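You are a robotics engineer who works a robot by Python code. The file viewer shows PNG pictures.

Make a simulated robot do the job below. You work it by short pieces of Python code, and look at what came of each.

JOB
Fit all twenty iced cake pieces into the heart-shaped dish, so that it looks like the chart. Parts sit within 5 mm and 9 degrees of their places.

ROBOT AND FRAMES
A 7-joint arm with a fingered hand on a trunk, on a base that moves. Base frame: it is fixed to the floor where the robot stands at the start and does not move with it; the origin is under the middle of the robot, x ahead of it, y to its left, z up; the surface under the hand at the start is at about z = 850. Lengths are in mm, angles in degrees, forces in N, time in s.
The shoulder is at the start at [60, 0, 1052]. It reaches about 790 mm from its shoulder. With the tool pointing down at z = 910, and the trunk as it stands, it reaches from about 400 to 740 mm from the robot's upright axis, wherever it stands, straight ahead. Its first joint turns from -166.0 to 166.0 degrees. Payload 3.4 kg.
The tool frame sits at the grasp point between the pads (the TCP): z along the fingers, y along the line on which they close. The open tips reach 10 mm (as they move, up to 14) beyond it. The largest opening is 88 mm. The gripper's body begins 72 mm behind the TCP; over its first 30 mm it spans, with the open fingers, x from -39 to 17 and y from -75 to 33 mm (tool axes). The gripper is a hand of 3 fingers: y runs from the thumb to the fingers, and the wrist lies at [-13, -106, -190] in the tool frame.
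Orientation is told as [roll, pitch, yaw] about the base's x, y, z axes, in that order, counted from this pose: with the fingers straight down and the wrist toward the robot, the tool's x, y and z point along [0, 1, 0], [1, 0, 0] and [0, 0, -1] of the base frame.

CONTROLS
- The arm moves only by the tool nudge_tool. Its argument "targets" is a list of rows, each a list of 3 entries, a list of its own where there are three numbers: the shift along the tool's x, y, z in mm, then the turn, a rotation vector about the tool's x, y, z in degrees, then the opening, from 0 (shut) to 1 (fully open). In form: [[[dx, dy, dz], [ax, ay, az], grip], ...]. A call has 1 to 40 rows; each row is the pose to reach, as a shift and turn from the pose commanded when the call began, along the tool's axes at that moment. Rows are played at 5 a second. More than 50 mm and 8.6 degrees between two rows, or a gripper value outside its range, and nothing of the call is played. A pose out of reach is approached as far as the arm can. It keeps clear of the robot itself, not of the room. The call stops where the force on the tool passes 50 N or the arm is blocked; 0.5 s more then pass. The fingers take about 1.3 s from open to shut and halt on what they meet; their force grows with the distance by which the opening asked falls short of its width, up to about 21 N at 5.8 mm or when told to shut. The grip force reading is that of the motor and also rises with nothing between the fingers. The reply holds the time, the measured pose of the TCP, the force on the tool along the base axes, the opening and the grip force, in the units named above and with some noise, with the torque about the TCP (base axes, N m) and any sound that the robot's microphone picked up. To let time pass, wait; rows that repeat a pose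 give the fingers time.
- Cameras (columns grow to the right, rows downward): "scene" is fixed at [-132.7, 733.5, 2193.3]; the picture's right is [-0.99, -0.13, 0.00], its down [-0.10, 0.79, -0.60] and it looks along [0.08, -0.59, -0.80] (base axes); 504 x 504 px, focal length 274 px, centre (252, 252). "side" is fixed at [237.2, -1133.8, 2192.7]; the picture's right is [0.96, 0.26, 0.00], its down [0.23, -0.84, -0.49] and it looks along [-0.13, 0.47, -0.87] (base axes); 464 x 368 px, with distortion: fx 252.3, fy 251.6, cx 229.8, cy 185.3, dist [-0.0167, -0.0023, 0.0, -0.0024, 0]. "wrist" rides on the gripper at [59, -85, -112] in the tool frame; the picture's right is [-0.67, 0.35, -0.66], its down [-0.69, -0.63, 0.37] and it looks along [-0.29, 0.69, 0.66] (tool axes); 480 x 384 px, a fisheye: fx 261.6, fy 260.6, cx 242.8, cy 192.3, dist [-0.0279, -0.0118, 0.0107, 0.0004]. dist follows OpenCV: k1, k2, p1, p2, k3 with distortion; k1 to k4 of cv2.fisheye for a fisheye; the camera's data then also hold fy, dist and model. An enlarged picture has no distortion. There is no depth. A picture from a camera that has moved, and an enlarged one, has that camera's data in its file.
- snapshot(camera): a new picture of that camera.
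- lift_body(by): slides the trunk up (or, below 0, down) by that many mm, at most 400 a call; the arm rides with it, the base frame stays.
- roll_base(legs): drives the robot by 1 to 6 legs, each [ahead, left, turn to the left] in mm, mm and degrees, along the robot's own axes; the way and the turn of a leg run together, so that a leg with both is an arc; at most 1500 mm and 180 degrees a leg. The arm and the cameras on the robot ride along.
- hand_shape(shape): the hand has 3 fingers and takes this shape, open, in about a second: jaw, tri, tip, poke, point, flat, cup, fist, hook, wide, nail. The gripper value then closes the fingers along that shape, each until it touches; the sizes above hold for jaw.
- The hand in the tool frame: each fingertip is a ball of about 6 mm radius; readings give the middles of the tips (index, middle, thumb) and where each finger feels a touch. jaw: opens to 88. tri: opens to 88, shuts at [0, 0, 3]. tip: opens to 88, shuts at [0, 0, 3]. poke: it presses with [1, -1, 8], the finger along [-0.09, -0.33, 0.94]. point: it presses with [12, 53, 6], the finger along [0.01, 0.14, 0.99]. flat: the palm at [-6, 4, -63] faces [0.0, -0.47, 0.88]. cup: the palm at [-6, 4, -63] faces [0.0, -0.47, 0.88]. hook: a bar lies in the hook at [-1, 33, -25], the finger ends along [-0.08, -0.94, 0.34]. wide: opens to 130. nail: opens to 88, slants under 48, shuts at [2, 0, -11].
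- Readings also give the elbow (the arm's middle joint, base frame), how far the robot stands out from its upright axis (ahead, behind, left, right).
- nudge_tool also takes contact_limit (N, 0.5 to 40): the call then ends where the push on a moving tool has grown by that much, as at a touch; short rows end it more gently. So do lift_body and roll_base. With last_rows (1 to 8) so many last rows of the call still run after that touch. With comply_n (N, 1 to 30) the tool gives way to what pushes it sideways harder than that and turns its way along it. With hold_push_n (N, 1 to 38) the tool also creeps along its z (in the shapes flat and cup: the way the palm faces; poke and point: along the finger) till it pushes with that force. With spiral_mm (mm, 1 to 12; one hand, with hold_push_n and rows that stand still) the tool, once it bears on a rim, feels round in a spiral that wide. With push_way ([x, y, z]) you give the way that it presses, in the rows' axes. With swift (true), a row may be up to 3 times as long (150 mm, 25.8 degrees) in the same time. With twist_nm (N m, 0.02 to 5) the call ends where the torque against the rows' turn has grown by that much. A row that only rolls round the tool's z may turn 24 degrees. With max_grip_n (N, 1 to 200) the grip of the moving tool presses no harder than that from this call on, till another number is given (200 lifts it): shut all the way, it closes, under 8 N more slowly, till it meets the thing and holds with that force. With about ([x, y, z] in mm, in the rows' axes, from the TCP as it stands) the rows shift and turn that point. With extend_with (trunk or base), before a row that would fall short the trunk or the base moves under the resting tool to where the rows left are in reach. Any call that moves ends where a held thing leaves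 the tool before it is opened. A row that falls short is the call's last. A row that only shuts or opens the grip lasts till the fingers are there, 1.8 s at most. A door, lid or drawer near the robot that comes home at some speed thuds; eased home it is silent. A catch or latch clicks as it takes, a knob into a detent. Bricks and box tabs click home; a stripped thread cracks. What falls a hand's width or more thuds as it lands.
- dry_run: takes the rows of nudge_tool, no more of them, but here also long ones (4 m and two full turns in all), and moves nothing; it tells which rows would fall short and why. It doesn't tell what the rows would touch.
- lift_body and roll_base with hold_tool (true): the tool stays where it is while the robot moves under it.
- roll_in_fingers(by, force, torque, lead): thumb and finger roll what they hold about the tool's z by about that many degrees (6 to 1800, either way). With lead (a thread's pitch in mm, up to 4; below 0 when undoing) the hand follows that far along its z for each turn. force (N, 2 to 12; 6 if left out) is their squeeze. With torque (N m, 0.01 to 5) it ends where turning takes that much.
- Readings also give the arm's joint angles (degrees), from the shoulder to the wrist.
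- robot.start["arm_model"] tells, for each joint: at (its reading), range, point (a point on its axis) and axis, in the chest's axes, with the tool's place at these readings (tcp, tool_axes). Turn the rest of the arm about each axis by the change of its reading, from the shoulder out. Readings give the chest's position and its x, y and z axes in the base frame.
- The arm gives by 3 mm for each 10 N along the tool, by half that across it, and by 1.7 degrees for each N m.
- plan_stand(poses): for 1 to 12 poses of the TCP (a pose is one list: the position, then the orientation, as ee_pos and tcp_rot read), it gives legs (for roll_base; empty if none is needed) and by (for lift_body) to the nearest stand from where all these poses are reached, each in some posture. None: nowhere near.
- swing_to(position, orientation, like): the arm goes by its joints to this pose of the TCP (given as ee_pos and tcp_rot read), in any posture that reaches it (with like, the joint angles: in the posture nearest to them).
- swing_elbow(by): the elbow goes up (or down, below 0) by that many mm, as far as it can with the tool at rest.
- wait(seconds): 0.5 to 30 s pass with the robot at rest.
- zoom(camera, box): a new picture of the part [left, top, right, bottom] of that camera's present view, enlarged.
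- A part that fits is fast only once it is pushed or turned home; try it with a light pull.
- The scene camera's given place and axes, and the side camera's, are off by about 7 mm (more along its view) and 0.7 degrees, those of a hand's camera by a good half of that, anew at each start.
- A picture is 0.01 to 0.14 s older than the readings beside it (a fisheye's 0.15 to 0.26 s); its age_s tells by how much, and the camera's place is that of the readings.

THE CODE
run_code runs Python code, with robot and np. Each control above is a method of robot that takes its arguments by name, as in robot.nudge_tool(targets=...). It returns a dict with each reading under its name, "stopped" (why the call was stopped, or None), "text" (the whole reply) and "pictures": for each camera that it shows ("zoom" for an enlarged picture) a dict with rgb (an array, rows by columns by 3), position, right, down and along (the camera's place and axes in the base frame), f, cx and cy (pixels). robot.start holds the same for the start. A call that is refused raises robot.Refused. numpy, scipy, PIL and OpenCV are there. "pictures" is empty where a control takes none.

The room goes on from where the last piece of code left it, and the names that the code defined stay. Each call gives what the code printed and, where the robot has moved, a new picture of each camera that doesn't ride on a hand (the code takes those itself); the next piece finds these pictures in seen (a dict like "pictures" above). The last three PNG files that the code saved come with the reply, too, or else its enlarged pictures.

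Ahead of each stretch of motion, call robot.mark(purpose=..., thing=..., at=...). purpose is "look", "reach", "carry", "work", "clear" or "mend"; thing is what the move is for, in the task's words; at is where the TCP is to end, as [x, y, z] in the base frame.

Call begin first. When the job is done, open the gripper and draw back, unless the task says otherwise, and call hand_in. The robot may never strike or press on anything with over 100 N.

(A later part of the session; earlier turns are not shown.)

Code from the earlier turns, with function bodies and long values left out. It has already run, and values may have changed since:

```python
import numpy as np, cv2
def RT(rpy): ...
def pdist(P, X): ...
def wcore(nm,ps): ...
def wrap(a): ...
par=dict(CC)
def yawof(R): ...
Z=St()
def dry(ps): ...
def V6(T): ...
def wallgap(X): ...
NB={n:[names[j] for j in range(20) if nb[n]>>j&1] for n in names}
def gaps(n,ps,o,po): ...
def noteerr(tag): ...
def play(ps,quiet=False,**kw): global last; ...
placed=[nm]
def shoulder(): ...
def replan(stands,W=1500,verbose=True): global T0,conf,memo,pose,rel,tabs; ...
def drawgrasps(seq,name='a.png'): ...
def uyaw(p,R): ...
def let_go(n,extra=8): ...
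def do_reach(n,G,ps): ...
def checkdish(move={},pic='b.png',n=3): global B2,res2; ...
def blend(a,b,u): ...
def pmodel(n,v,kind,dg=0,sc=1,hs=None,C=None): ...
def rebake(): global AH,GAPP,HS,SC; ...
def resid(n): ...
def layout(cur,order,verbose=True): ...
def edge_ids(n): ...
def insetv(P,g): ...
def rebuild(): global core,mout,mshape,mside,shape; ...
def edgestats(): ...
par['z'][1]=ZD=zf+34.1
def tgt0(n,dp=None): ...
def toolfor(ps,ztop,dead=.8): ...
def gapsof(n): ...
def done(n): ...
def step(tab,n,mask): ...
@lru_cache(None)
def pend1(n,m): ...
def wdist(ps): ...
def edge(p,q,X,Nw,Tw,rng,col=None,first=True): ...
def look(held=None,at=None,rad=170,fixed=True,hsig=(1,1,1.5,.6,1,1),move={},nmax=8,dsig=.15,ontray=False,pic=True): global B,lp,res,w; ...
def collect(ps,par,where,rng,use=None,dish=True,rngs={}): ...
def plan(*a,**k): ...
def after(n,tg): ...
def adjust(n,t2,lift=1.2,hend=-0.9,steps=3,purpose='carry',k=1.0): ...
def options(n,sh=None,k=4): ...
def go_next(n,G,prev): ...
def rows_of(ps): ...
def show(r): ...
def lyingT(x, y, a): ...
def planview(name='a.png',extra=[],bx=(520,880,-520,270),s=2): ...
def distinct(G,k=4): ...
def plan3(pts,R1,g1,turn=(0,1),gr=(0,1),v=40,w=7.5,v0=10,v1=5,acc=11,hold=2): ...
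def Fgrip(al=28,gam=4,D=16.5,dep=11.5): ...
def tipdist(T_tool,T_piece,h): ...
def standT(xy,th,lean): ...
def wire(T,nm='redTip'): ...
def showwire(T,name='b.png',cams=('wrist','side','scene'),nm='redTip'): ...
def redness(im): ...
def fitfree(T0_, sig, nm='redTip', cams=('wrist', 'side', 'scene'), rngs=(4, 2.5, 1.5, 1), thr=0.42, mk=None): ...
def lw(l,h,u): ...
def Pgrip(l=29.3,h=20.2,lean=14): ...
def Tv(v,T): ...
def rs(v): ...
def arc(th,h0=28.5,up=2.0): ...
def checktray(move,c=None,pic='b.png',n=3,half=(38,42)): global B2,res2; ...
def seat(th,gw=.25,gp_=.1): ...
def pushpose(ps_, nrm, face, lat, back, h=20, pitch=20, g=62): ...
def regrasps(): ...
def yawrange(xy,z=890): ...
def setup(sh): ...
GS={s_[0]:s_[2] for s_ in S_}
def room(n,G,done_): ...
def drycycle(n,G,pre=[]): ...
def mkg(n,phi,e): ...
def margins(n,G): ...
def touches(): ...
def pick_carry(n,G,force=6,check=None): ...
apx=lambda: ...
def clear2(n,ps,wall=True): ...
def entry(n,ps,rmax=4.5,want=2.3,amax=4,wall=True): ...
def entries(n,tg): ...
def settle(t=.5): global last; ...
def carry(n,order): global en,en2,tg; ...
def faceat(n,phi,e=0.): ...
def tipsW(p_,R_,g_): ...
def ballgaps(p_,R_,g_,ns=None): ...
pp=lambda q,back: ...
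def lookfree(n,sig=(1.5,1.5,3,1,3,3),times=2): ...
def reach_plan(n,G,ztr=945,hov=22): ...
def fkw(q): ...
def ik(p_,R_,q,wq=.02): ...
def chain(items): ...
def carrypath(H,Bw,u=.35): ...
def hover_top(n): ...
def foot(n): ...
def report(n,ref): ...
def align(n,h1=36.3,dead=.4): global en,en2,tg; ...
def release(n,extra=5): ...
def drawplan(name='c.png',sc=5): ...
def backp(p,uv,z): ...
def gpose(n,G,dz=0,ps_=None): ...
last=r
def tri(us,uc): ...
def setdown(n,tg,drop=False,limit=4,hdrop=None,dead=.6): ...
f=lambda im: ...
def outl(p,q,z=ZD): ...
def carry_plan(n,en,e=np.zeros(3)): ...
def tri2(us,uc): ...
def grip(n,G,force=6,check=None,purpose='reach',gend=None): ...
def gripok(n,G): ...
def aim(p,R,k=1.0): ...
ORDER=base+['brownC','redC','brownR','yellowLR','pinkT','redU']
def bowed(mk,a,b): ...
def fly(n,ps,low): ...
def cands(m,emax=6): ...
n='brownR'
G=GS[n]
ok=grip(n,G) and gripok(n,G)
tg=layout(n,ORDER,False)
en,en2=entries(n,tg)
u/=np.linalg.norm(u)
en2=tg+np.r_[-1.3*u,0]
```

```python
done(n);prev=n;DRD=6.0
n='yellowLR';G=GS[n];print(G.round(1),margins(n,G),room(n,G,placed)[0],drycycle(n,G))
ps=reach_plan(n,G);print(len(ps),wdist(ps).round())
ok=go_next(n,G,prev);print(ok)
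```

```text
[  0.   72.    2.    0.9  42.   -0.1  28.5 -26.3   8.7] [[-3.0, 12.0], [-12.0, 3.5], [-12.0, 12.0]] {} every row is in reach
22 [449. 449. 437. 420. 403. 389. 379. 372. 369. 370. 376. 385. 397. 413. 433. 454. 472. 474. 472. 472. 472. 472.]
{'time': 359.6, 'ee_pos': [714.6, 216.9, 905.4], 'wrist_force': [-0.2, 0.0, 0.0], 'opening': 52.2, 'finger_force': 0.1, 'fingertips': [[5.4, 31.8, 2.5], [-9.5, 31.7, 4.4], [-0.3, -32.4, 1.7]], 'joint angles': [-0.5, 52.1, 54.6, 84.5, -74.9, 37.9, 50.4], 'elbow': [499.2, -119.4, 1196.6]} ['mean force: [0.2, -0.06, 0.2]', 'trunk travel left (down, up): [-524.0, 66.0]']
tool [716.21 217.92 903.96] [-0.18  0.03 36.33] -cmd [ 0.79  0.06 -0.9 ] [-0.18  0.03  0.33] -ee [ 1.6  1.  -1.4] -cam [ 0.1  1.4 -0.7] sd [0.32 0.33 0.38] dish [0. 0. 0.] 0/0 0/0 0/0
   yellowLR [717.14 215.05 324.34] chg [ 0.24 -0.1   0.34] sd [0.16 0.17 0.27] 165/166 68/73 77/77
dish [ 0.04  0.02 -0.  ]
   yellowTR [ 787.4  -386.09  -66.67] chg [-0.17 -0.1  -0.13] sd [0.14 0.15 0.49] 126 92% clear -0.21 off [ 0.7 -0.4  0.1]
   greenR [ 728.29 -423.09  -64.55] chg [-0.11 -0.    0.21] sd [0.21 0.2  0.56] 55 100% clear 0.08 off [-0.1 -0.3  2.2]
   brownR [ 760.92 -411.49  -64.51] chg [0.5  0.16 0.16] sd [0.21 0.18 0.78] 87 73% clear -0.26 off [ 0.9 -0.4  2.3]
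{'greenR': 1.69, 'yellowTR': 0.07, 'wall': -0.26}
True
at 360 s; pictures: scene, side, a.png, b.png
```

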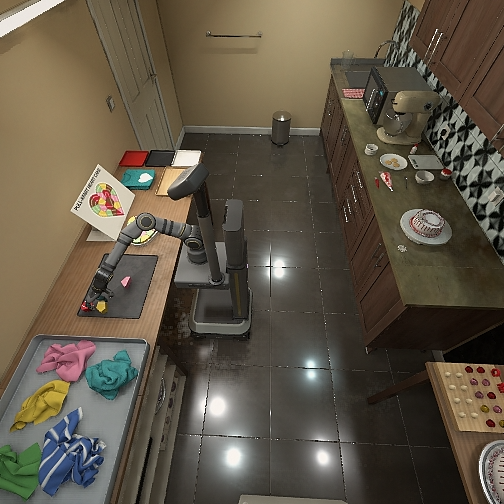

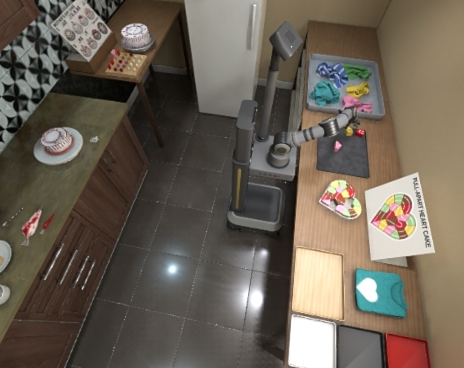

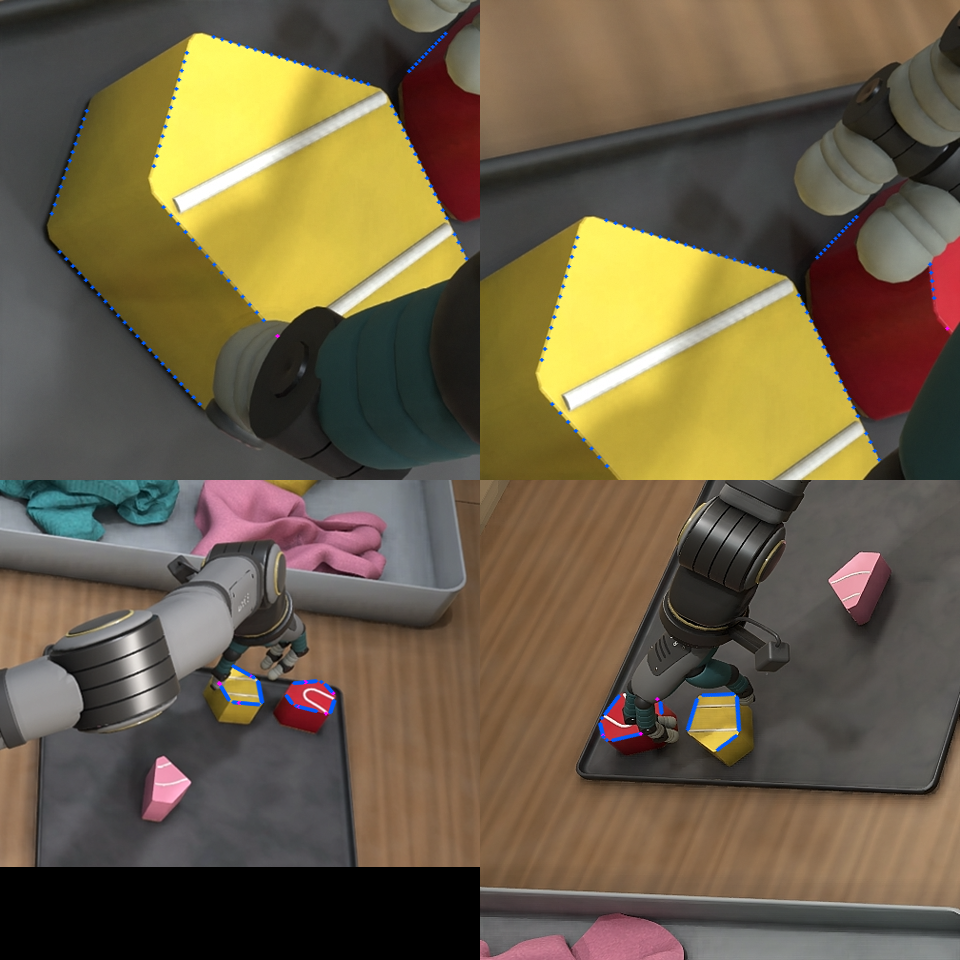

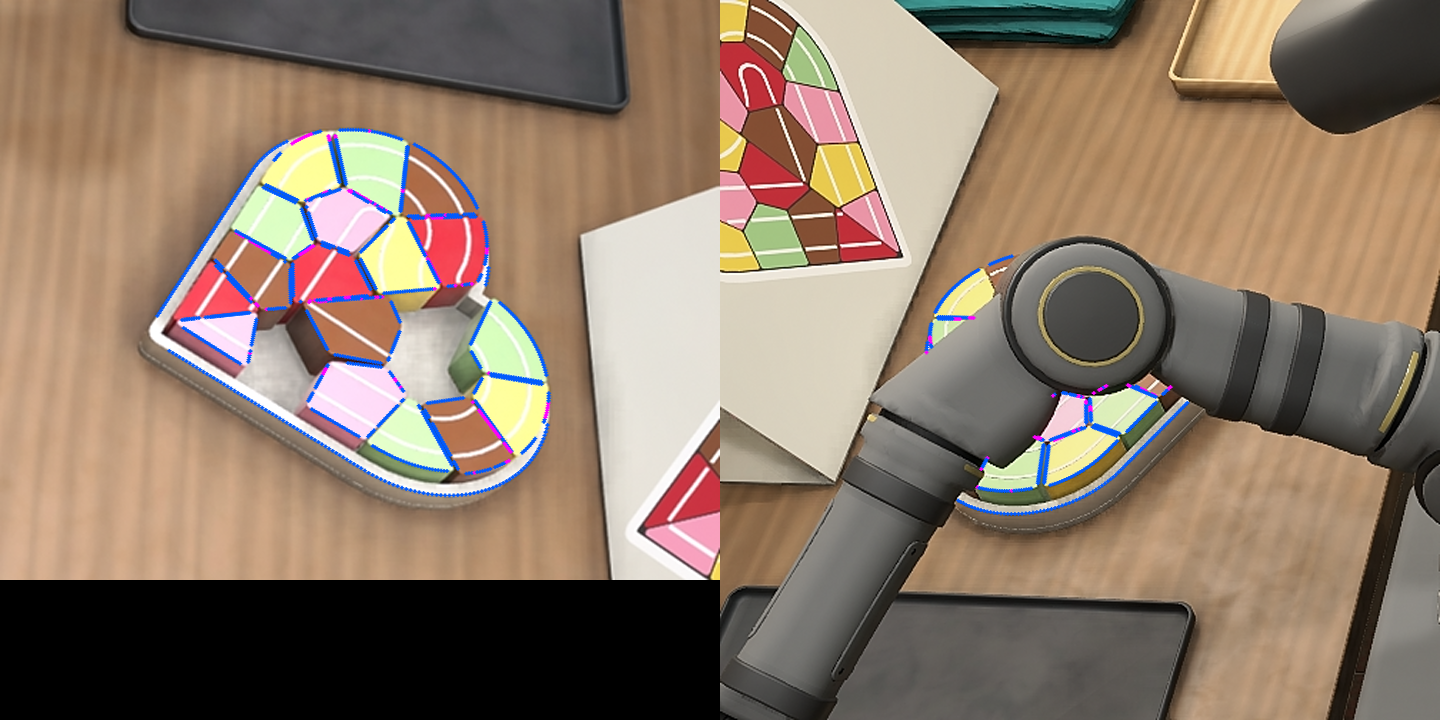

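```python
gp,gR=gpose(n,G);F=tipsW(gp,gR,(G[4]+10)/88)
cl=min((pdist(wcore('redU',par['redU']),(F[:2]+t*gR[:,1])[:,:2])-8).min() for t in (0,4,9));print('room',cl)
def gripok(n,G):
    ih=Z.inhand[:3,3];print('  touches',touches(),'width',round(last['opening']+4.2-G[4],1))
    return touches()==3 and abs(ih[0]+G[2])<1.8 and abs(ih[1]+G[3])<2.5 and abs(last['opening']+4.2-G[4])<2.5 and -8<ih[2]<-4 and abs(wrap(yawof(Z.tR)-par[n][2]-G[1]))<4
if cl>2: ok=grip(n,G,check=1.1) and gripok(n,G);print(ok)
```

```text
room 10.327533694420424
tool [717.52 217.44 884.64] [-0.11  0.1  36.4 ] -cmd [ 1.1  -0.52  1.12] [-0.22  0.12  0.25] -ee [1.  1.2 1.7] -cam [ 1.1 -0.4  1.4] sd [0.31 0.33 0.44] dish [0. 0. 0.] 0/0 0/0 0/0
   yellowLR [717.12 215.04 324.26] chg [-0.03 -0.02 -0.08] sd [0.16 0.22 0.33] 130/130 58/71 57/60
  before closing, off (tool axes) [0.3  0.1  1.78]
{'time': 362.6, 'ee_pos': [716.7, 216.1, 882.9], 'wrist_force': [-0.3, -0.7, 1.3], 'opening': 35.5, 'finger_force': 6.1, 'fingertips': [[5.6, 23.8, 3.6], [-8.5, 24.0, 3.3], [0.2, -25.9, 3.5]], 'joint angles': [-2.0, 53.7, 51.9, 84.5, -77.2, 35.7, 52.9], 'elbow': [504.2, -115.1, 1191.7]} ['mean force: [0.2, -0.06, 0.1]', 'touch: [[3.7, 20.9, 2.9], [-6.6, 20.1, 2.8], [0.5, -21.8, 3.0]]', 'trunk travel left (down, up): [-524.0, 66.0]']
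tool [717.15 216.99 883.22] [-0.1   0.12 36.37] -cmd [ 0.73 -0.98 -0.3 ] [-0.21  0.14  0.22] -ee [0.4 0.9 0.3] -cam [ 0.5 -0.8 -0. ] sd [0.32 0.37 0.43] dish [0. 0. 0.] 0/0 0/0 0/0
   yellowLR [717.19 215.01 323.91 888.78  -0.39  -0.04] chg [ 0.08 -0.02 -0.35 -0.08 -0.39 -0.04] sd [0.21 0.29 0.33 0.21 0.29 0.21] 199/199 50/68 51/54
  err [ 0.73 -0.98 -0.3 ] in hand [-1.6 -1.1 -5.6] planned [-2.  -0.9 -6. ] turn 0.5
  touches 3 width -2.3
True
at 363 s; pictures: scene, side, a.png
```

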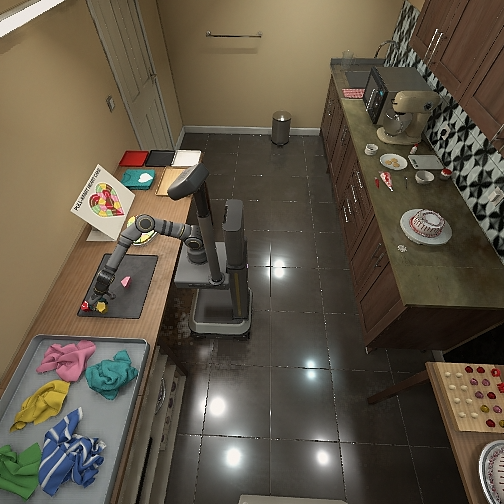

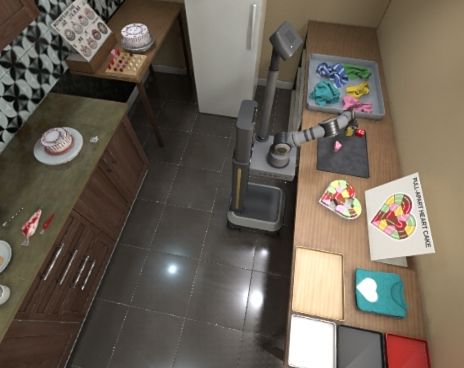

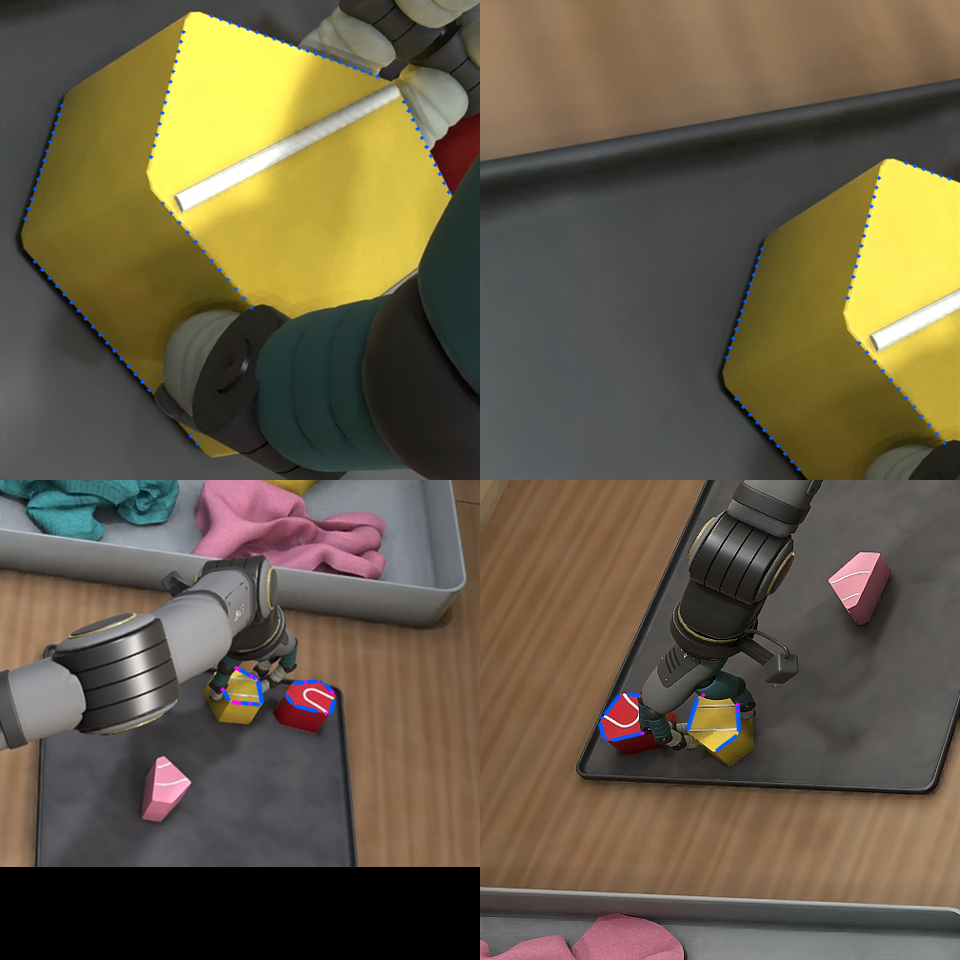

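```python
def carry_plan(n,en,e=np.zeros(3),v=36):
    hp,hR=toolfor(en,hover_top(n));hR=RT([0,0,yawof(hR)]);hp=hp-e;zt=max(Z.p[2]+62,hp[2]+24)
    a,b=np.r_[Z.p[:2],Z.p[2]+62],np.r_[hp[:2],zt+4]
    return bowed(lambda m:plan([a]+m+[b,hp],hR,0.0,dyaw=uyaw(hp,hR)-uyaw(Z.p,Z.R),turn=(42,18),v=v,v0=3,v1=3,acc=5),a,b)
tg=layout(n,ORDER);en,en2=entries(n,tg)
ps=carry_plan(n,en,np.array([1.,-1.6,.4]));ps=ps+[ps[-1]];low=toolfor(tg,ZD+15);print(len(ps),wdist(ps).round())
d=dry(ps+[(low[0],ps[-1][1],0.0)]);print(d)
if 'every' in d: fly(n,ps,low)
```

```text
target yellowLR [ 652.67 -384.58  -67.14] off nominal [-0.05 -0.28 -0.35] {'redC': 3.98, 'brownLL': 0.7, 'redTip': 1.72, 'pinkTip': 1.35, 'brownC': 1.79, 'pinkR': 0.67, 'wall': 0.65} max off 0.8
  least gap at insertion: {'yellowLR': 0.6, 'pinkT': 0.3, 'redU': 0.7}
  entry [-0.17 -0.22  0.29] clear 0.79 then [-0.17 -0.22  0.29] clear 0.79
29 [470. 471. 472. 469. 460. 449. 436. 426. 417. 411. 407. 404. 394. 381. 369. 360. 353. 349. 348. 351. 355. 360. 364. 364. 362. 362. 362. 362. 362.]
every row is in reach
{'time': 369.1, 'ee_pos': [652.9, -382.8, 929.0], 'wrist_force': [-0.2, 0.5, -0.4], 'opening': 35.2, 'finger_force': 6.3, 'fingertips': [[5.0, 23.1, 3.4], [-9.8, 24.3, 4.3], [0.2, -25.9, 3.5]], 'joint angles': [113.5, 54.5, 85.2, 116.1, -53.0, 34.5, -8.8], 'elbow': [250.0, -380.3, 1198.6]} ['mean force: [0.1, 0.17, -0.51]', 'touch: [[3.1, 19.7, 2.7], [-8.3, 20.5, 3.7], [-0.8, -22.4, 2.9]]', 'trunk travel left (down, up): [-524.0, 66.0]']
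tool [ 654.28 -384.58  929.61] [ 0.07 -0.17  5.73] -cmd [ 1.78 -3.09  0.2 ] [ 0.07 -0.17  0.12] -ee [ 1.4 -1.8  0.6] -cam [-1.1 -2.2  0.3] sd [0.14 0.16 0.1 ] dish [-0.03 -0.16  0.02] 106/106 148/159 145/145
  held yellowLR [ 652.89 -386.63  -66.62  934.64    0.87    0.3 ] slip [-0.39 -0.31  0.11 -0.51  1.02  0.4 ] sd [0.15 0.11 0.4  0.21 0.36 0.39] 98/102 60/73 69/82
   redC [ 672.6  -324.61  -68.85] chg [ 0.18 -0.17 -0.08] sd [0.08 0.07 0.23] 154/154 0/0 53/75
   brownLL [ 629.17 -333.25  -68.63] chg [ 0.21 -0.1   0.51] sd [0.08 0.08 0.25] 176/182 19/27 61/76
   redTip [ 604.82 -358.94  -67.27] chg [-0.23  0.12  0.34] sd [0.09 0.08 0.22] 191/191 39/44 61/73
   pinkTip [ 614.3  -382.15  -67.95] chg [-0.    0.07  0.02] sd [0.08 0.08 0.19] 182/182 65/75 65/76
   brownC [ 692.7  -355.34  -69.78] chg [ 0.23  0.15 -0.22] sd [0.09 0.09 0.28] 118/118 12/21 83/92
   pinkR [ 694.62 -403.32  -65.36] chg [-0.01  0.01 -0.04] sd [0.16 0.14 0.48] 0/0 66/70 24/27
  off entry [ 0.39 -1.83] 0.23 height 43.8 depth -5.0
  foot off [ 0.22 -1.33] 0.23 height 43.8 tilt [0.9 0.3] foot gaps {'redC': 5.27, 'brownLL': 1.98, 'redTip': 2.87, 'pinkTip': 1.34, 'brownC': 2.78, 'pinkR': 0.14, 'wall': -0.54}
at 369 s; pictures: scene, side, a.png
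```

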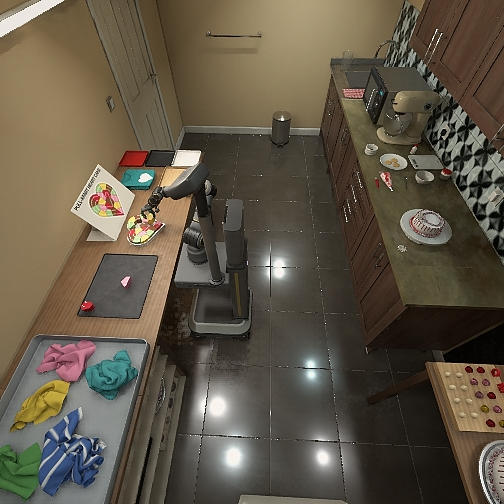

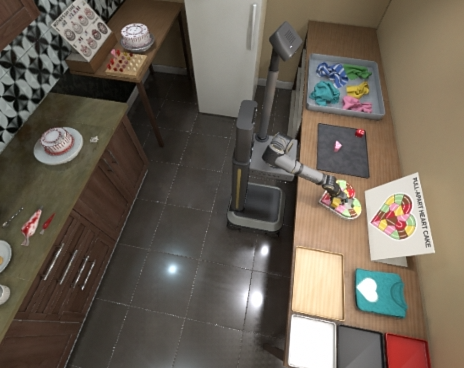

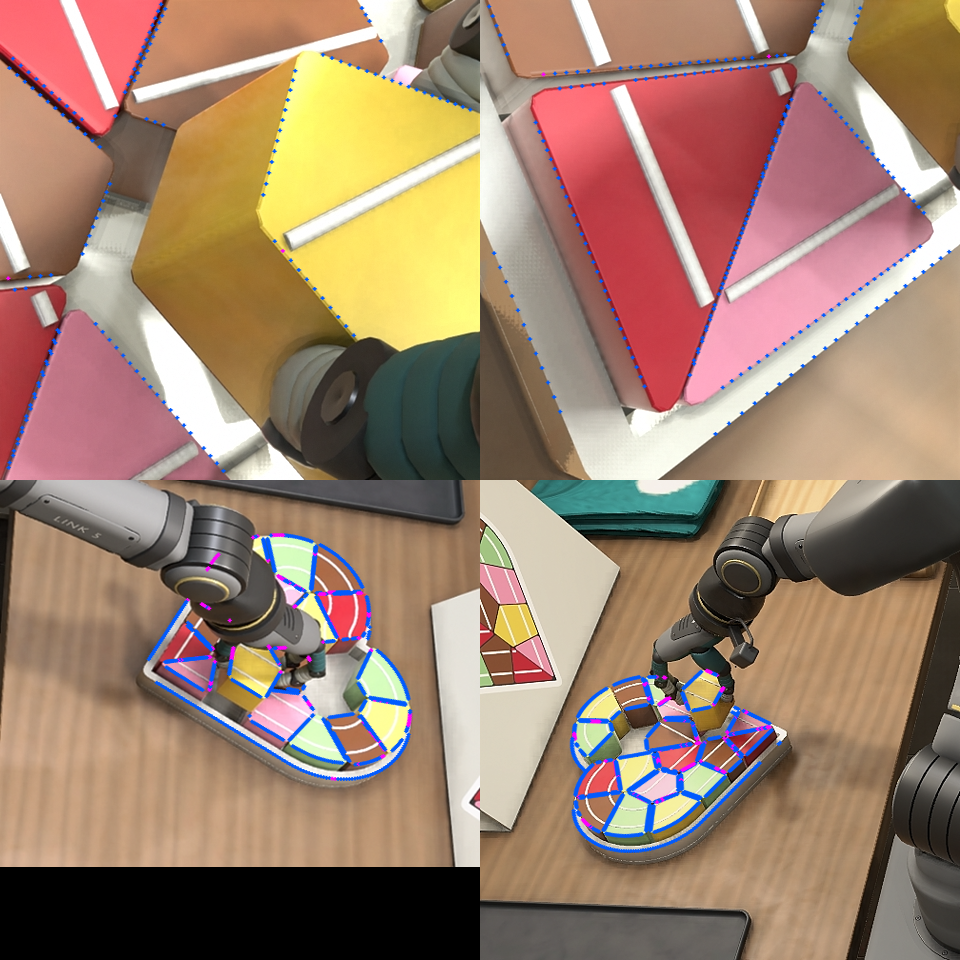

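```python
align(n);print('depth',Z.inhand[2,3].round(1))
```

```text
target yellowLR [ 652.61 -384.7   -67.09] off nominal [-0.07 -0.27 -0.32] {'redC': 3.91, 'brownLL': 0.72, 'redTip': 2.04, 'pinkTip': 1.3, 'brownC': 2.13, 'pinkR': 0.67, 'wall': 0.66} max off 1.0
  entry [-0.17 -0.2   0.2 ] clear 0.79 then [-0.17 -0.2   0.2 ] clear 0.79
tool [ 653.85 -382.31  922.74] [-0.39 -0.23  5.76] -cmd [ 1.66 -2.11  0.86] [ 0.08 -0.05  0.36] -ee [ 0.6 -0.9 -0.6] -cam [-0.3 -1.   0.2] sd [0.13 0.15 0.09] dish [ 0.01 -0.03  0.02] 103/103 147/155 140/140
  held yellowLR [ 652.3  -385.01  -66.32  928.14    1.11    0.31] slip [-0.15 -0.68  0.28  0.35  0.7   0.13] sd [0.14 0.09 0.35 0.19 0.3  0.35] 116/117 62/74 67/86
   redC [ 672.59 -324.65  -68.85] chg [-0.   -0.04 -0.01] sd [0.09 0.07 0.23] 120/120 0/0 52/74
   brownLL [ 629.15 -333.28  -68.67] chg [-0.03 -0.03 -0.04] sd [0.08 0.08 0.26] 128/135 18/28 62/76
   redTip [ 604.78 -358.91  -67.09] chg [-0.04  0.03  0.18] sd [0.09 0.08 0.21] 179/183 37/44 61/72
   pinkTip [ 614.29 -382.15  -67.88] chg [-0.01 -0.01  0.06] sd [0.08 0.08 0.19] 177/177 53/74 65/73
   brownC [ 692.69 -355.34  -69.77] chg [-0.01 -0.    0.01] sd [0.1  0.09 0.28] 89/89 5/12 83/93
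   pinkR [ 694.61 -403.3   -65.41] chg [-0.02  0.01 -0.05] sd [0.15 0.13 0.4 ] 0/0 66/70 20/24
  foot off [-0.33  0.53] 0.57 height 37.3 tilt [1.1 0.3] foot gaps {'redC': 3.39, 'brownLL': 0.04, 'redTip': 1.4, 'pinkTip': 0.56, 'brownC': 2.24, 'pinkR': 1.36, 'wall': 0.82}
depth -5.4
at 371 s; pictures: scene, side, a.png
```

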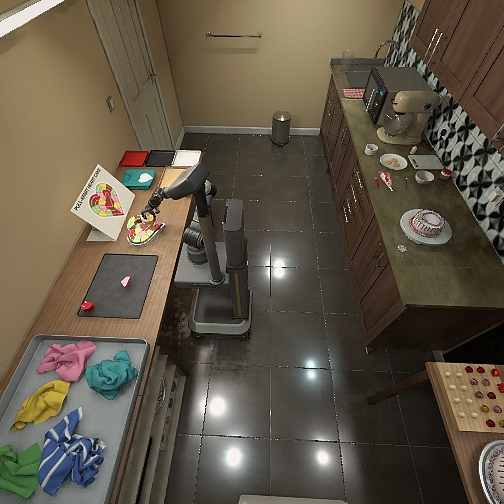

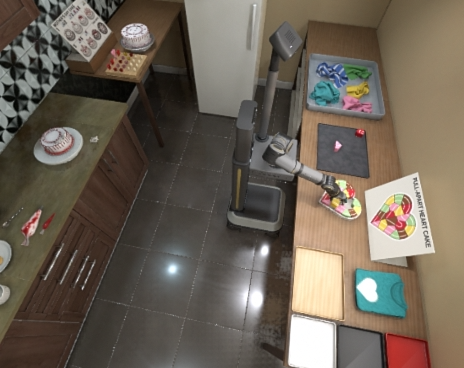

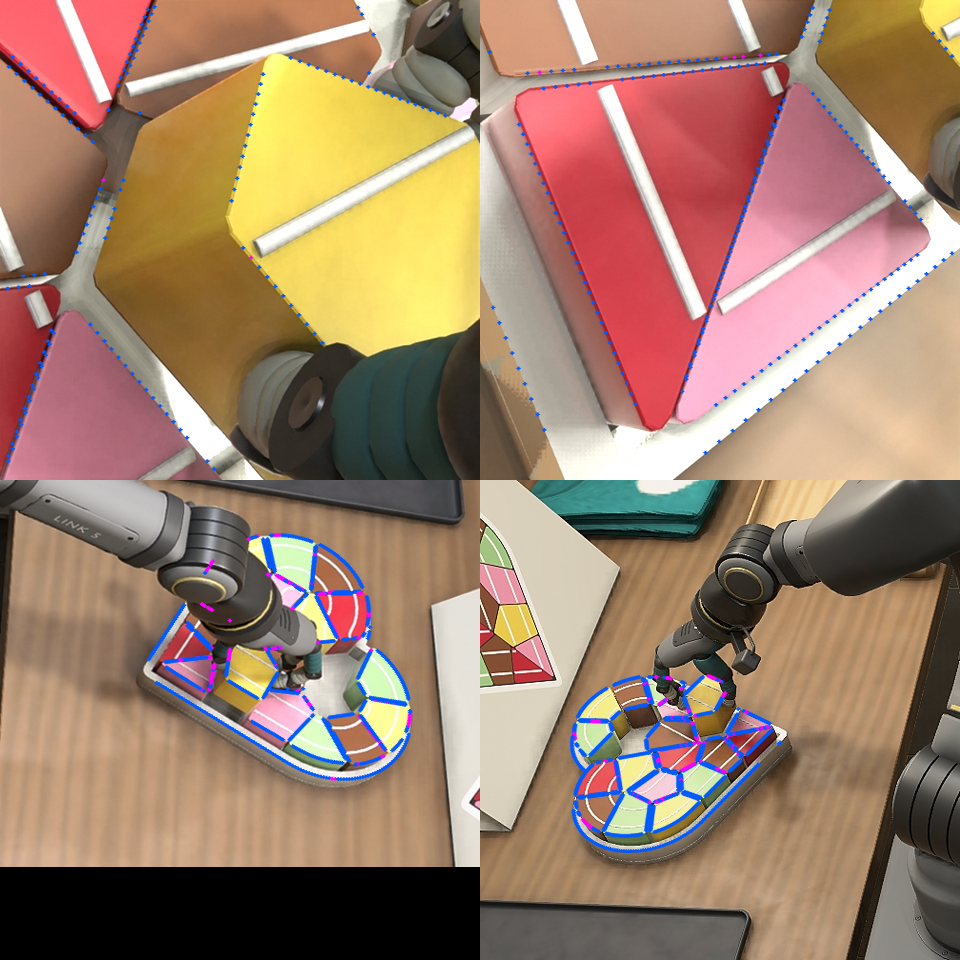

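```python
tg=layout(n,ORDER,False);en,en2=entries(n,tg);en=en+[0,-.5,0];en2=en2+[0,-.15,0];tg=en2.copy();print(clear2(n,en,False),clear2(n,en2))
r=setdown(n,tg,drop=True,limit=3,dead=.3);report(n,tg)
```

```text
target yellowLR [ 652.6  -384.72  -67.07] off nominal [-0.1  -0.28 -0.33] {'redC': 3.89, 'brownLL': 0.69, 'redTip': 2.12, 'pinkTip': 1.31, 'brownC': 2.14, 'pinkR': 0.67, 'wall': 0.64} max off 1.0
  entry [-0.15 -0.2   0.2 ] clear 0.77 then [-0.15 -0.2   0.2 ] clear 0.77
0.5942758282120169 0.6350619693864086
{'time': 373.2, 'ee_pos': [652.3, -382.6, 901.5], 'wrist_force': [-0.2, 0.2, 0.9], 'opening': 35.1, 'finger_force': 5.6, 'fingertips': [[5.0, 23.1, 3.4], [-10.4, 23.4, 4.5], [0.9, -26.5, 2.6]], 'joint angles': [111.4, 52.4, 79.4, 118.9, -57.0, 27.6, -5.7], 'elbow': [256.4, -378.7, 1204.9]} ['mean force: [0.14, -0.12, -0.18]', 'touch: [[2.9, 19.6, 2.8], [-8.1, 20.0, 4.2], [-0.2, -23.2, 3.9]]', 'trunk travel left (down, up): [-524.0, 66.0]']
tool [ 653.3  -382.54  900.46] [-1.45 -0.37  5.18] -cmd [ 0.92 -2.19  0.2 ] [-0.17 -0.02  0.19] -ee [ 1.   0.1 -1. ] -cam [ 0.6 -1.9  0.7] sd [0.12 0.15 0.1 ] dish [0.01 0.01 0.01] 129/129 138/143 139/139
  held yellowLR [ 651.49 -384.54  -68.31  905.93    0.31   -0.05] slip [-0.22  0.58 -1.41  0.04  0.24 -0.11] sd [0.17 0.12 0.47 0.22 0.41 0.37] 89/89 67/79 56/84
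   redC [ 672.56 -324.65  -68.78] chg [-0.04  0.    0.07] sd [0.1  0.07 0.25] 125/125 0/0 51/73
   brownLL [ 629.19 -333.47  -68.88] chg [ 0.04 -0.18 -0.21] sd [0.1  0.1  0.28] 112/119 4/18 46/66
   redTip [ 604.78 -358.87  -67.02] chg [0.   0.04 0.06] sd [0.11 0.09 0.24] 160/162 15/37 56/72
   pinkTip [ 614.55 -382.19  -67.52] chg [ 0.26 -0.04  0.37] sd [0.23 0.11 0.34] 68/70 42/50 38/53
   brownC [ 692.64 -355.29  -69.76] chg [-0.05  0.05  0.01] sd [0.12 0.1  0.33] 96/97 3/3 75/92
   pinkR [ 694.62 -403.22  -65.43] chg [ 0.01  0.08 -0.02] sd [0.16 0.15 0.53] 0/0 55/72 27/31
  off target [-0.96  0.52] -1.44 height 15.07 gaps {'redC': 3.72, 'brownLL': 0.11, 'redTip': 1.34, 'pinkTip': -0.05, 'brownC': 3.14, 'pinkR': 1.54, 'wall': -0.07}
  foot off [-0.94  0.7 ] -1.44 height 15.1 tilt [ 0.3 -0. ] foot gaps {'redC': 3.55, 'brownLL': -0.04, 'redTip': 1.28, 'pinkTip': -0.03, 'brownC': 3.02, 'pinkR': 1.59, 'wall': 0.11}
at 373 s; pictures: scene, side, a.png
```

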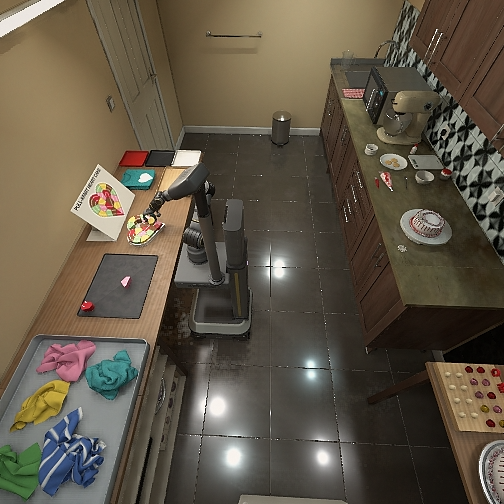

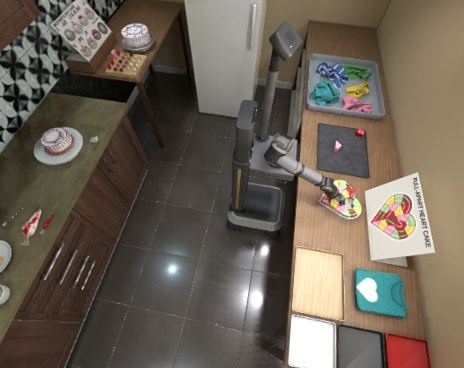

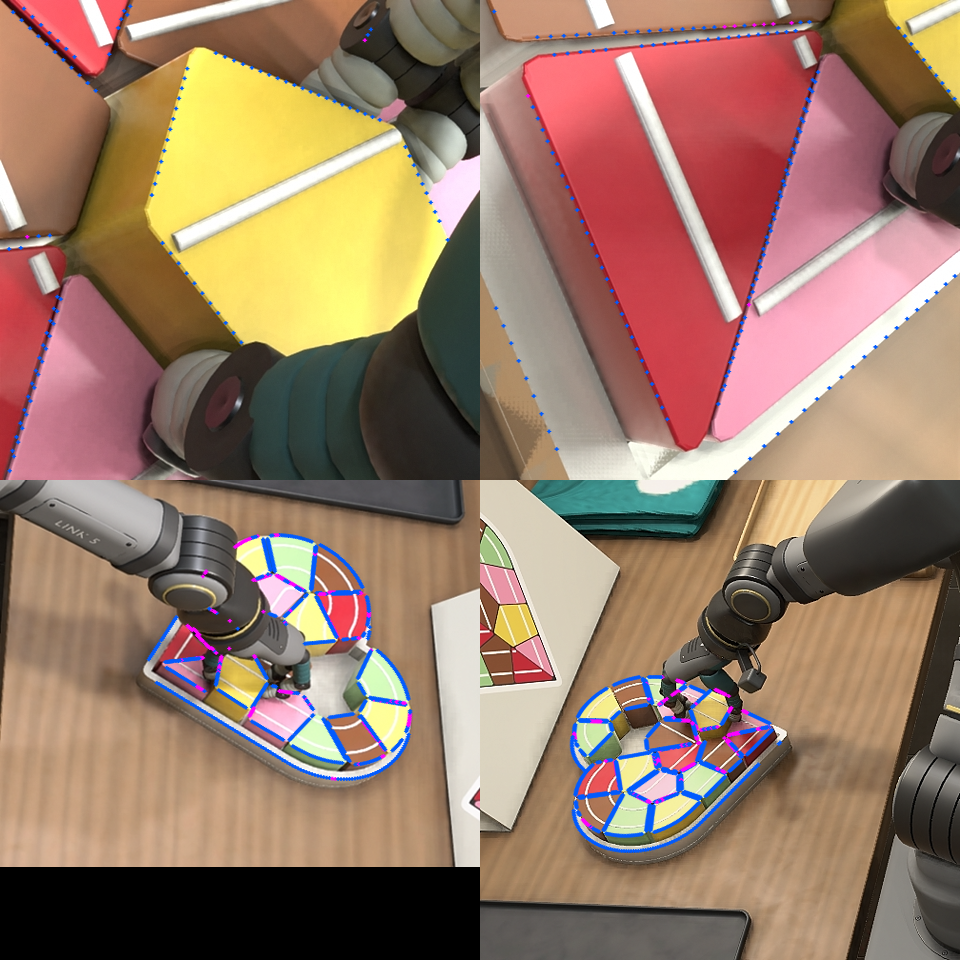

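```python
release(n)
```

```text
{'time': 374.3, 'ee_pos': [652.3, -382.7, 901.6], 'wrist_force': [0.1, 0.0, 1.0], 'opening': 43.6, 'finger_force': 0.1, 'fingertips': [[5.0, 27.0, 3.9], [-9.9, 27.3, 3.8], [0.9, -30.0, 2.8]], 'joint angles': [111.5, 52.4, 79.4, 119.0, -57.0, 27.6, -5.7], 'elbow': [256.4, -378.7, 1204.9]} ['mean force: [-0.04, 0.14, 0.88]', 'touch: [-, [-6.4, 26.5, 10.9], -]', 'trunk travel left (down, up): [-524.0, 66.0]']
tool [ 653.06 -382.53  900.55] [-1.51 -0.39  5.16] -cmd [ 0.68 -2.19  0.29] [-0.22 -0.04  0.18] -ee [ 0.8  0.2 -1. ] -cam [ 0.4 -1.8  0.7] sd [0.12 0.14 0.1 ] dish [ 0.   -0.01  0.  ] 116/116 138/142 139/139
   redC [ 672.62 -324.6   -68.78] chg [0.06 0.04 0.01] sd [0.1  0.07 0.24] 147/147 0/0 51/74
   brownLL [ 629.22 -333.34  -68.69] chg [0.03 0.13 0.19] sd [0.08 0.09 0.25] 168/170 4/20 50/75
   redTip [ 604.7  -358.86  -67.18] chg [-0.09  0.01 -0.15] sd [0.09 0.08 0.21] 178/192 16/34 56/73
   pinkTip [ 614.3  -382.27  -67.57] chg [-0.26 -0.08 -0.05] sd [0.1  0.1  0.29] 109/111 54/56 62/65
   yellowLR [ 652.62 -384.89  -65.72  891.09   -0.25    0.26] chg [ 1.1  -0.52  2.6   0.23 -0.25  0.26] sd [0.13 0.11 0.37 0.17 0.31 0.31] 106/110 82/98 75/89
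   brownC [ 692.62 -355.28  -69.64] chg [-0.02  0.01  0.12] sd [0.1 0.1 0.3] 131/133 13/19 71/92
   pinkR [ 694.86 -403.28  -65.3 ] chg [ 0.24 -0.06  0.14] sd [0.13 0.14 0.46] 16/18 68/78 49/52
  landed off target [0.17 0.17] 1.16 height 0.23 tilt [-0.2  0.3] {'redC': 3.91, 'brownLL': 0.5, 'redTip': 2.09, 'pinkTip': 0.97, 'brownC': 2.04, 'pinkR': 1.02, 'wall': 0.4}
at 374 s; pictures: scene, side, a.png
```

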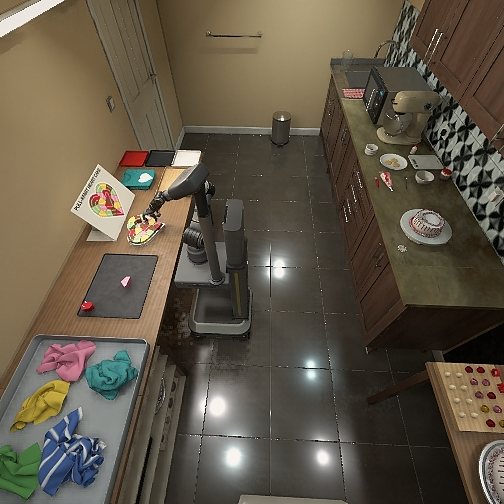

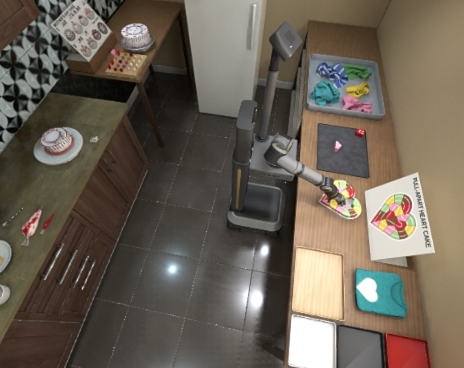

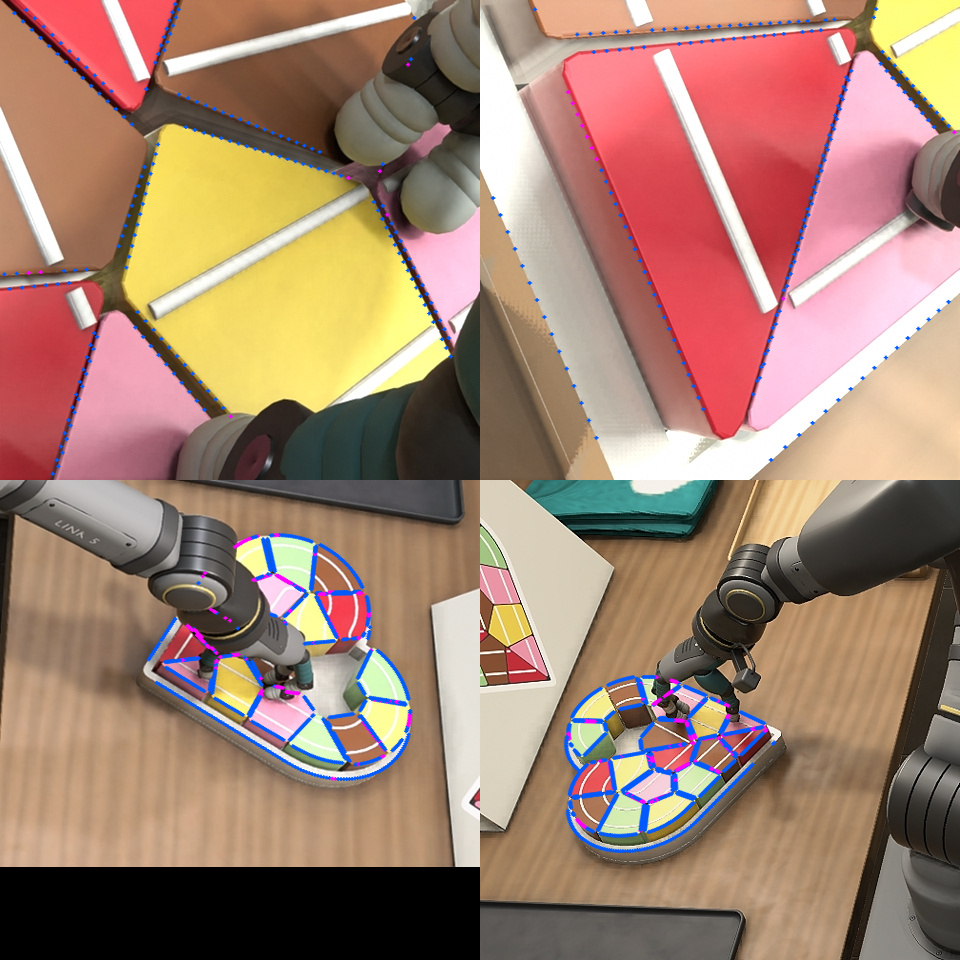

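```python
done(n);prev=None
n='pinkT'
for phi in (0,2,4,6,8,10,12):
    es=np.arange(1,8,.1);gs=[mkg(n,phi,e_) for e_ in es];g=min(gs,key=lambda g:abs(g[5]));print(g[1:].round(1),margins(n,g))
tg=layout(n,ORDER);en,en2=entries(n,tg)
print({o:round(float(gaps(n,en2,o,par[o]).min()),2) for o in NB[n] if o in placed},wallgap(wcore(n,en2)).min()-2)
layout('redU',ORDER[:-2]+['redU','pinkT']);layout(n,ORDER)
```

```text
[  0.    6.6   3.   35.1  -0.1  47.9 -27.4  -0. ] [[-0.5, 12.0], [-12.0, 4.0], [-12.0, 12.0]]
[  2.    5.9   3.1  35.    0.1  45.9 -29.4   2. ] [[-0.5, 12.0], [-12.0, 3.5], [-12.0, 12.0]]
[  4.    5.3   3.2  34.9   0.   43.9 -31.4   4. ] [[-1.0, 12.0], [-12.0, 3.5], [-12.0, 12.0]]
[  6.    4.7   3.3  34.9   0.   41.9 -33.4   6. ] [[-1.5, 12.0], [-12.0, 3.0], [-12.0, 12.0]]
[  8.    4.1   3.3  35.   -0.   39.9 -35.4   8. ] [[-1.5, 12.0], [-12.0, 2.5], [-12.0, 12.0]]
[ 10.    3.5   3.3  35.1  -0.   37.9 -37.4  10. ] [[-2.0, 12.0], [-12.0, 2.0], [-12.0, 12.0]]
[ 12.    2.9   3.3  35.3  -0.1  35.9 -39.4  12. ] [[-2.5, 12.0], [-12.0, 1.5], [-12.0, 12.0]]
target pinkT [ 743.75 -329.39  -68.16] off nominal [ 0.49  0.87 -1.43] {'redT': 1.22, 'yellowC': 0.6, 'brownC': 0.27, 'greenT': 0.3, 'wall': 0.36} max off 1.0
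  least gap at insertion: {'pinkT': 0.3, 'redU': 0.7}
  entry [0.05 0.24 0.13] clear 0.39 then [0.05 0.24 0.13] clear 0.39
{'redT': 0.95, 'yellowC': 0.39, 'brownC': 0.39, 'greenT': 0.39} 0.09602125974583364
target redU [ 738.86 -370.21  -67.38] off nominal [-0.04 -0.07 -0.64] {'brownC': 0.68, 'pinkR': 0.91, 'greenR': 1.37, 'brownR': 1.22, 'yellowTR': 1.65, 'greenT': 0.81} max off 1.0
  least gap at insertion: {'redU': 0.7, 'pinkT': 0.3}
target pinkT [ 743.75 -329.39  -68.16] off nominal [ 0.49  0.87 -1.43] {'redT': 1.22, 'yellowC': 0.6, 'brownC': 0.27, 'greenT': 0.3, 'wall': 0.36} max off 1.0
  least gap at insertion: {'pinkT': 0.3, 'redU': 0.7}
at 374 s; pictures: none, as the robot has not moved
```

```python
G=GS[n]=mkg(n,9,3.8);print(G.round(1),drycycle(n,G))
ps=reach_plan(n,G);print(len(ps),wdist(ps).round())
ok=go_next(n,G,None);print(ok)
checkdish({o:(.3,.3,.6) for o in ('yellowLR','brownC','pinkR','greenT','yellowC','redT')})
```

```text
[  0.    9.    3.8   3.3  35.   -0.   38.9 -36.4   9. ] every row is in reach
18 [352. 353. 348. 342. 340. 344. 353. 351. 342. 335. 332. 334. 339. 337. 334. 333. 333. 333.]
{'time': 378.4, 'ee_pos': [652.1, 61.6, 905.0], 'wrist_force': [0.3, -1.0, 0.1], 'opening': 45.0, 'finger_force': 0.0, 'fingertips': [[5.2, 28.0, 5.0], [-9.1, 28.1, 3.5], [0.0, -28.4, 2.8]], 'joint angles': [20.0, 22.9, 57.2, 123.5, -82.0, 34.6, 93.9], 'elbow': [405.8, -168.7, 1281.0]} ['mean force: [-0.04, 0.08, -0.3]', 'trunk travel left (down, up): [-524.0, 66.0]']
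tool [654.15  60.53 903.41] [-0.31 -0.07  8.17] -cmd [ 1.94 -1.43 -1.45] [-0.31 -0.07  0.02] -ee [ 2.  -1.1 -1.6] -cam [-0.2  0.5 -0.4] sd [0.26 0.28 0.37] dish [ 0.06  0.   -0.02] 79/80 0/0 33/33
   pinkT [650.45  57.5   -0.91] chg [ 0.07 -0.1  -0.06] sd [0.17 0.2  0.24] 97/97 83/94 64/68
True
dish [-0.01  0.13 -0.01]
   redT [ 747.72 -282.43  -68.23] chg [-0.09 -0.17 -0.06] sd [0.13 0.15 0.4 ] 151 72% clear -0.20 off [ 0.3  0.3 -1.5]
   greenT [ 781.85 -343.56  -66.3 ] chg [-0.06  0.12 -0.06] sd [0.12 0.14 0.36] 163 91% clear 0.53 off [ 0.  -0.3  0.5]
   yellowC [ 714.61 -301.45  -68.8 ] chg [ 0.09 -0.24 -0.04] sd [0.12 0.15 0.38] 105 98% clear -0.20 off [ 1.  1. -2.]
   pinkR [ 694.78 -403.28  -65.18] chg [-0.08  0.    0.11] sd [0.16 0.15 0.46] 82 98% clear -0.02 off [ 0.  -0.6  1.6]
   brownC [ 692.54 -355.47  -69.54] chg [-0.07 -0.2   0.1 ] sd [0.15 0.15 0.47] 90 88% clear 0.48 off [ 0.2  1.6 -2.8]
   yellowLR [ 652.73 -384.77  -66.02] chg [ 0.12  0.11 -0.3 ] sd [0.12 0.15 0.39] 105 97% clear 0.50 off [-0.  -0.4  0.7]
at 378 s; pictures: scene, side, a.png, b.png
```

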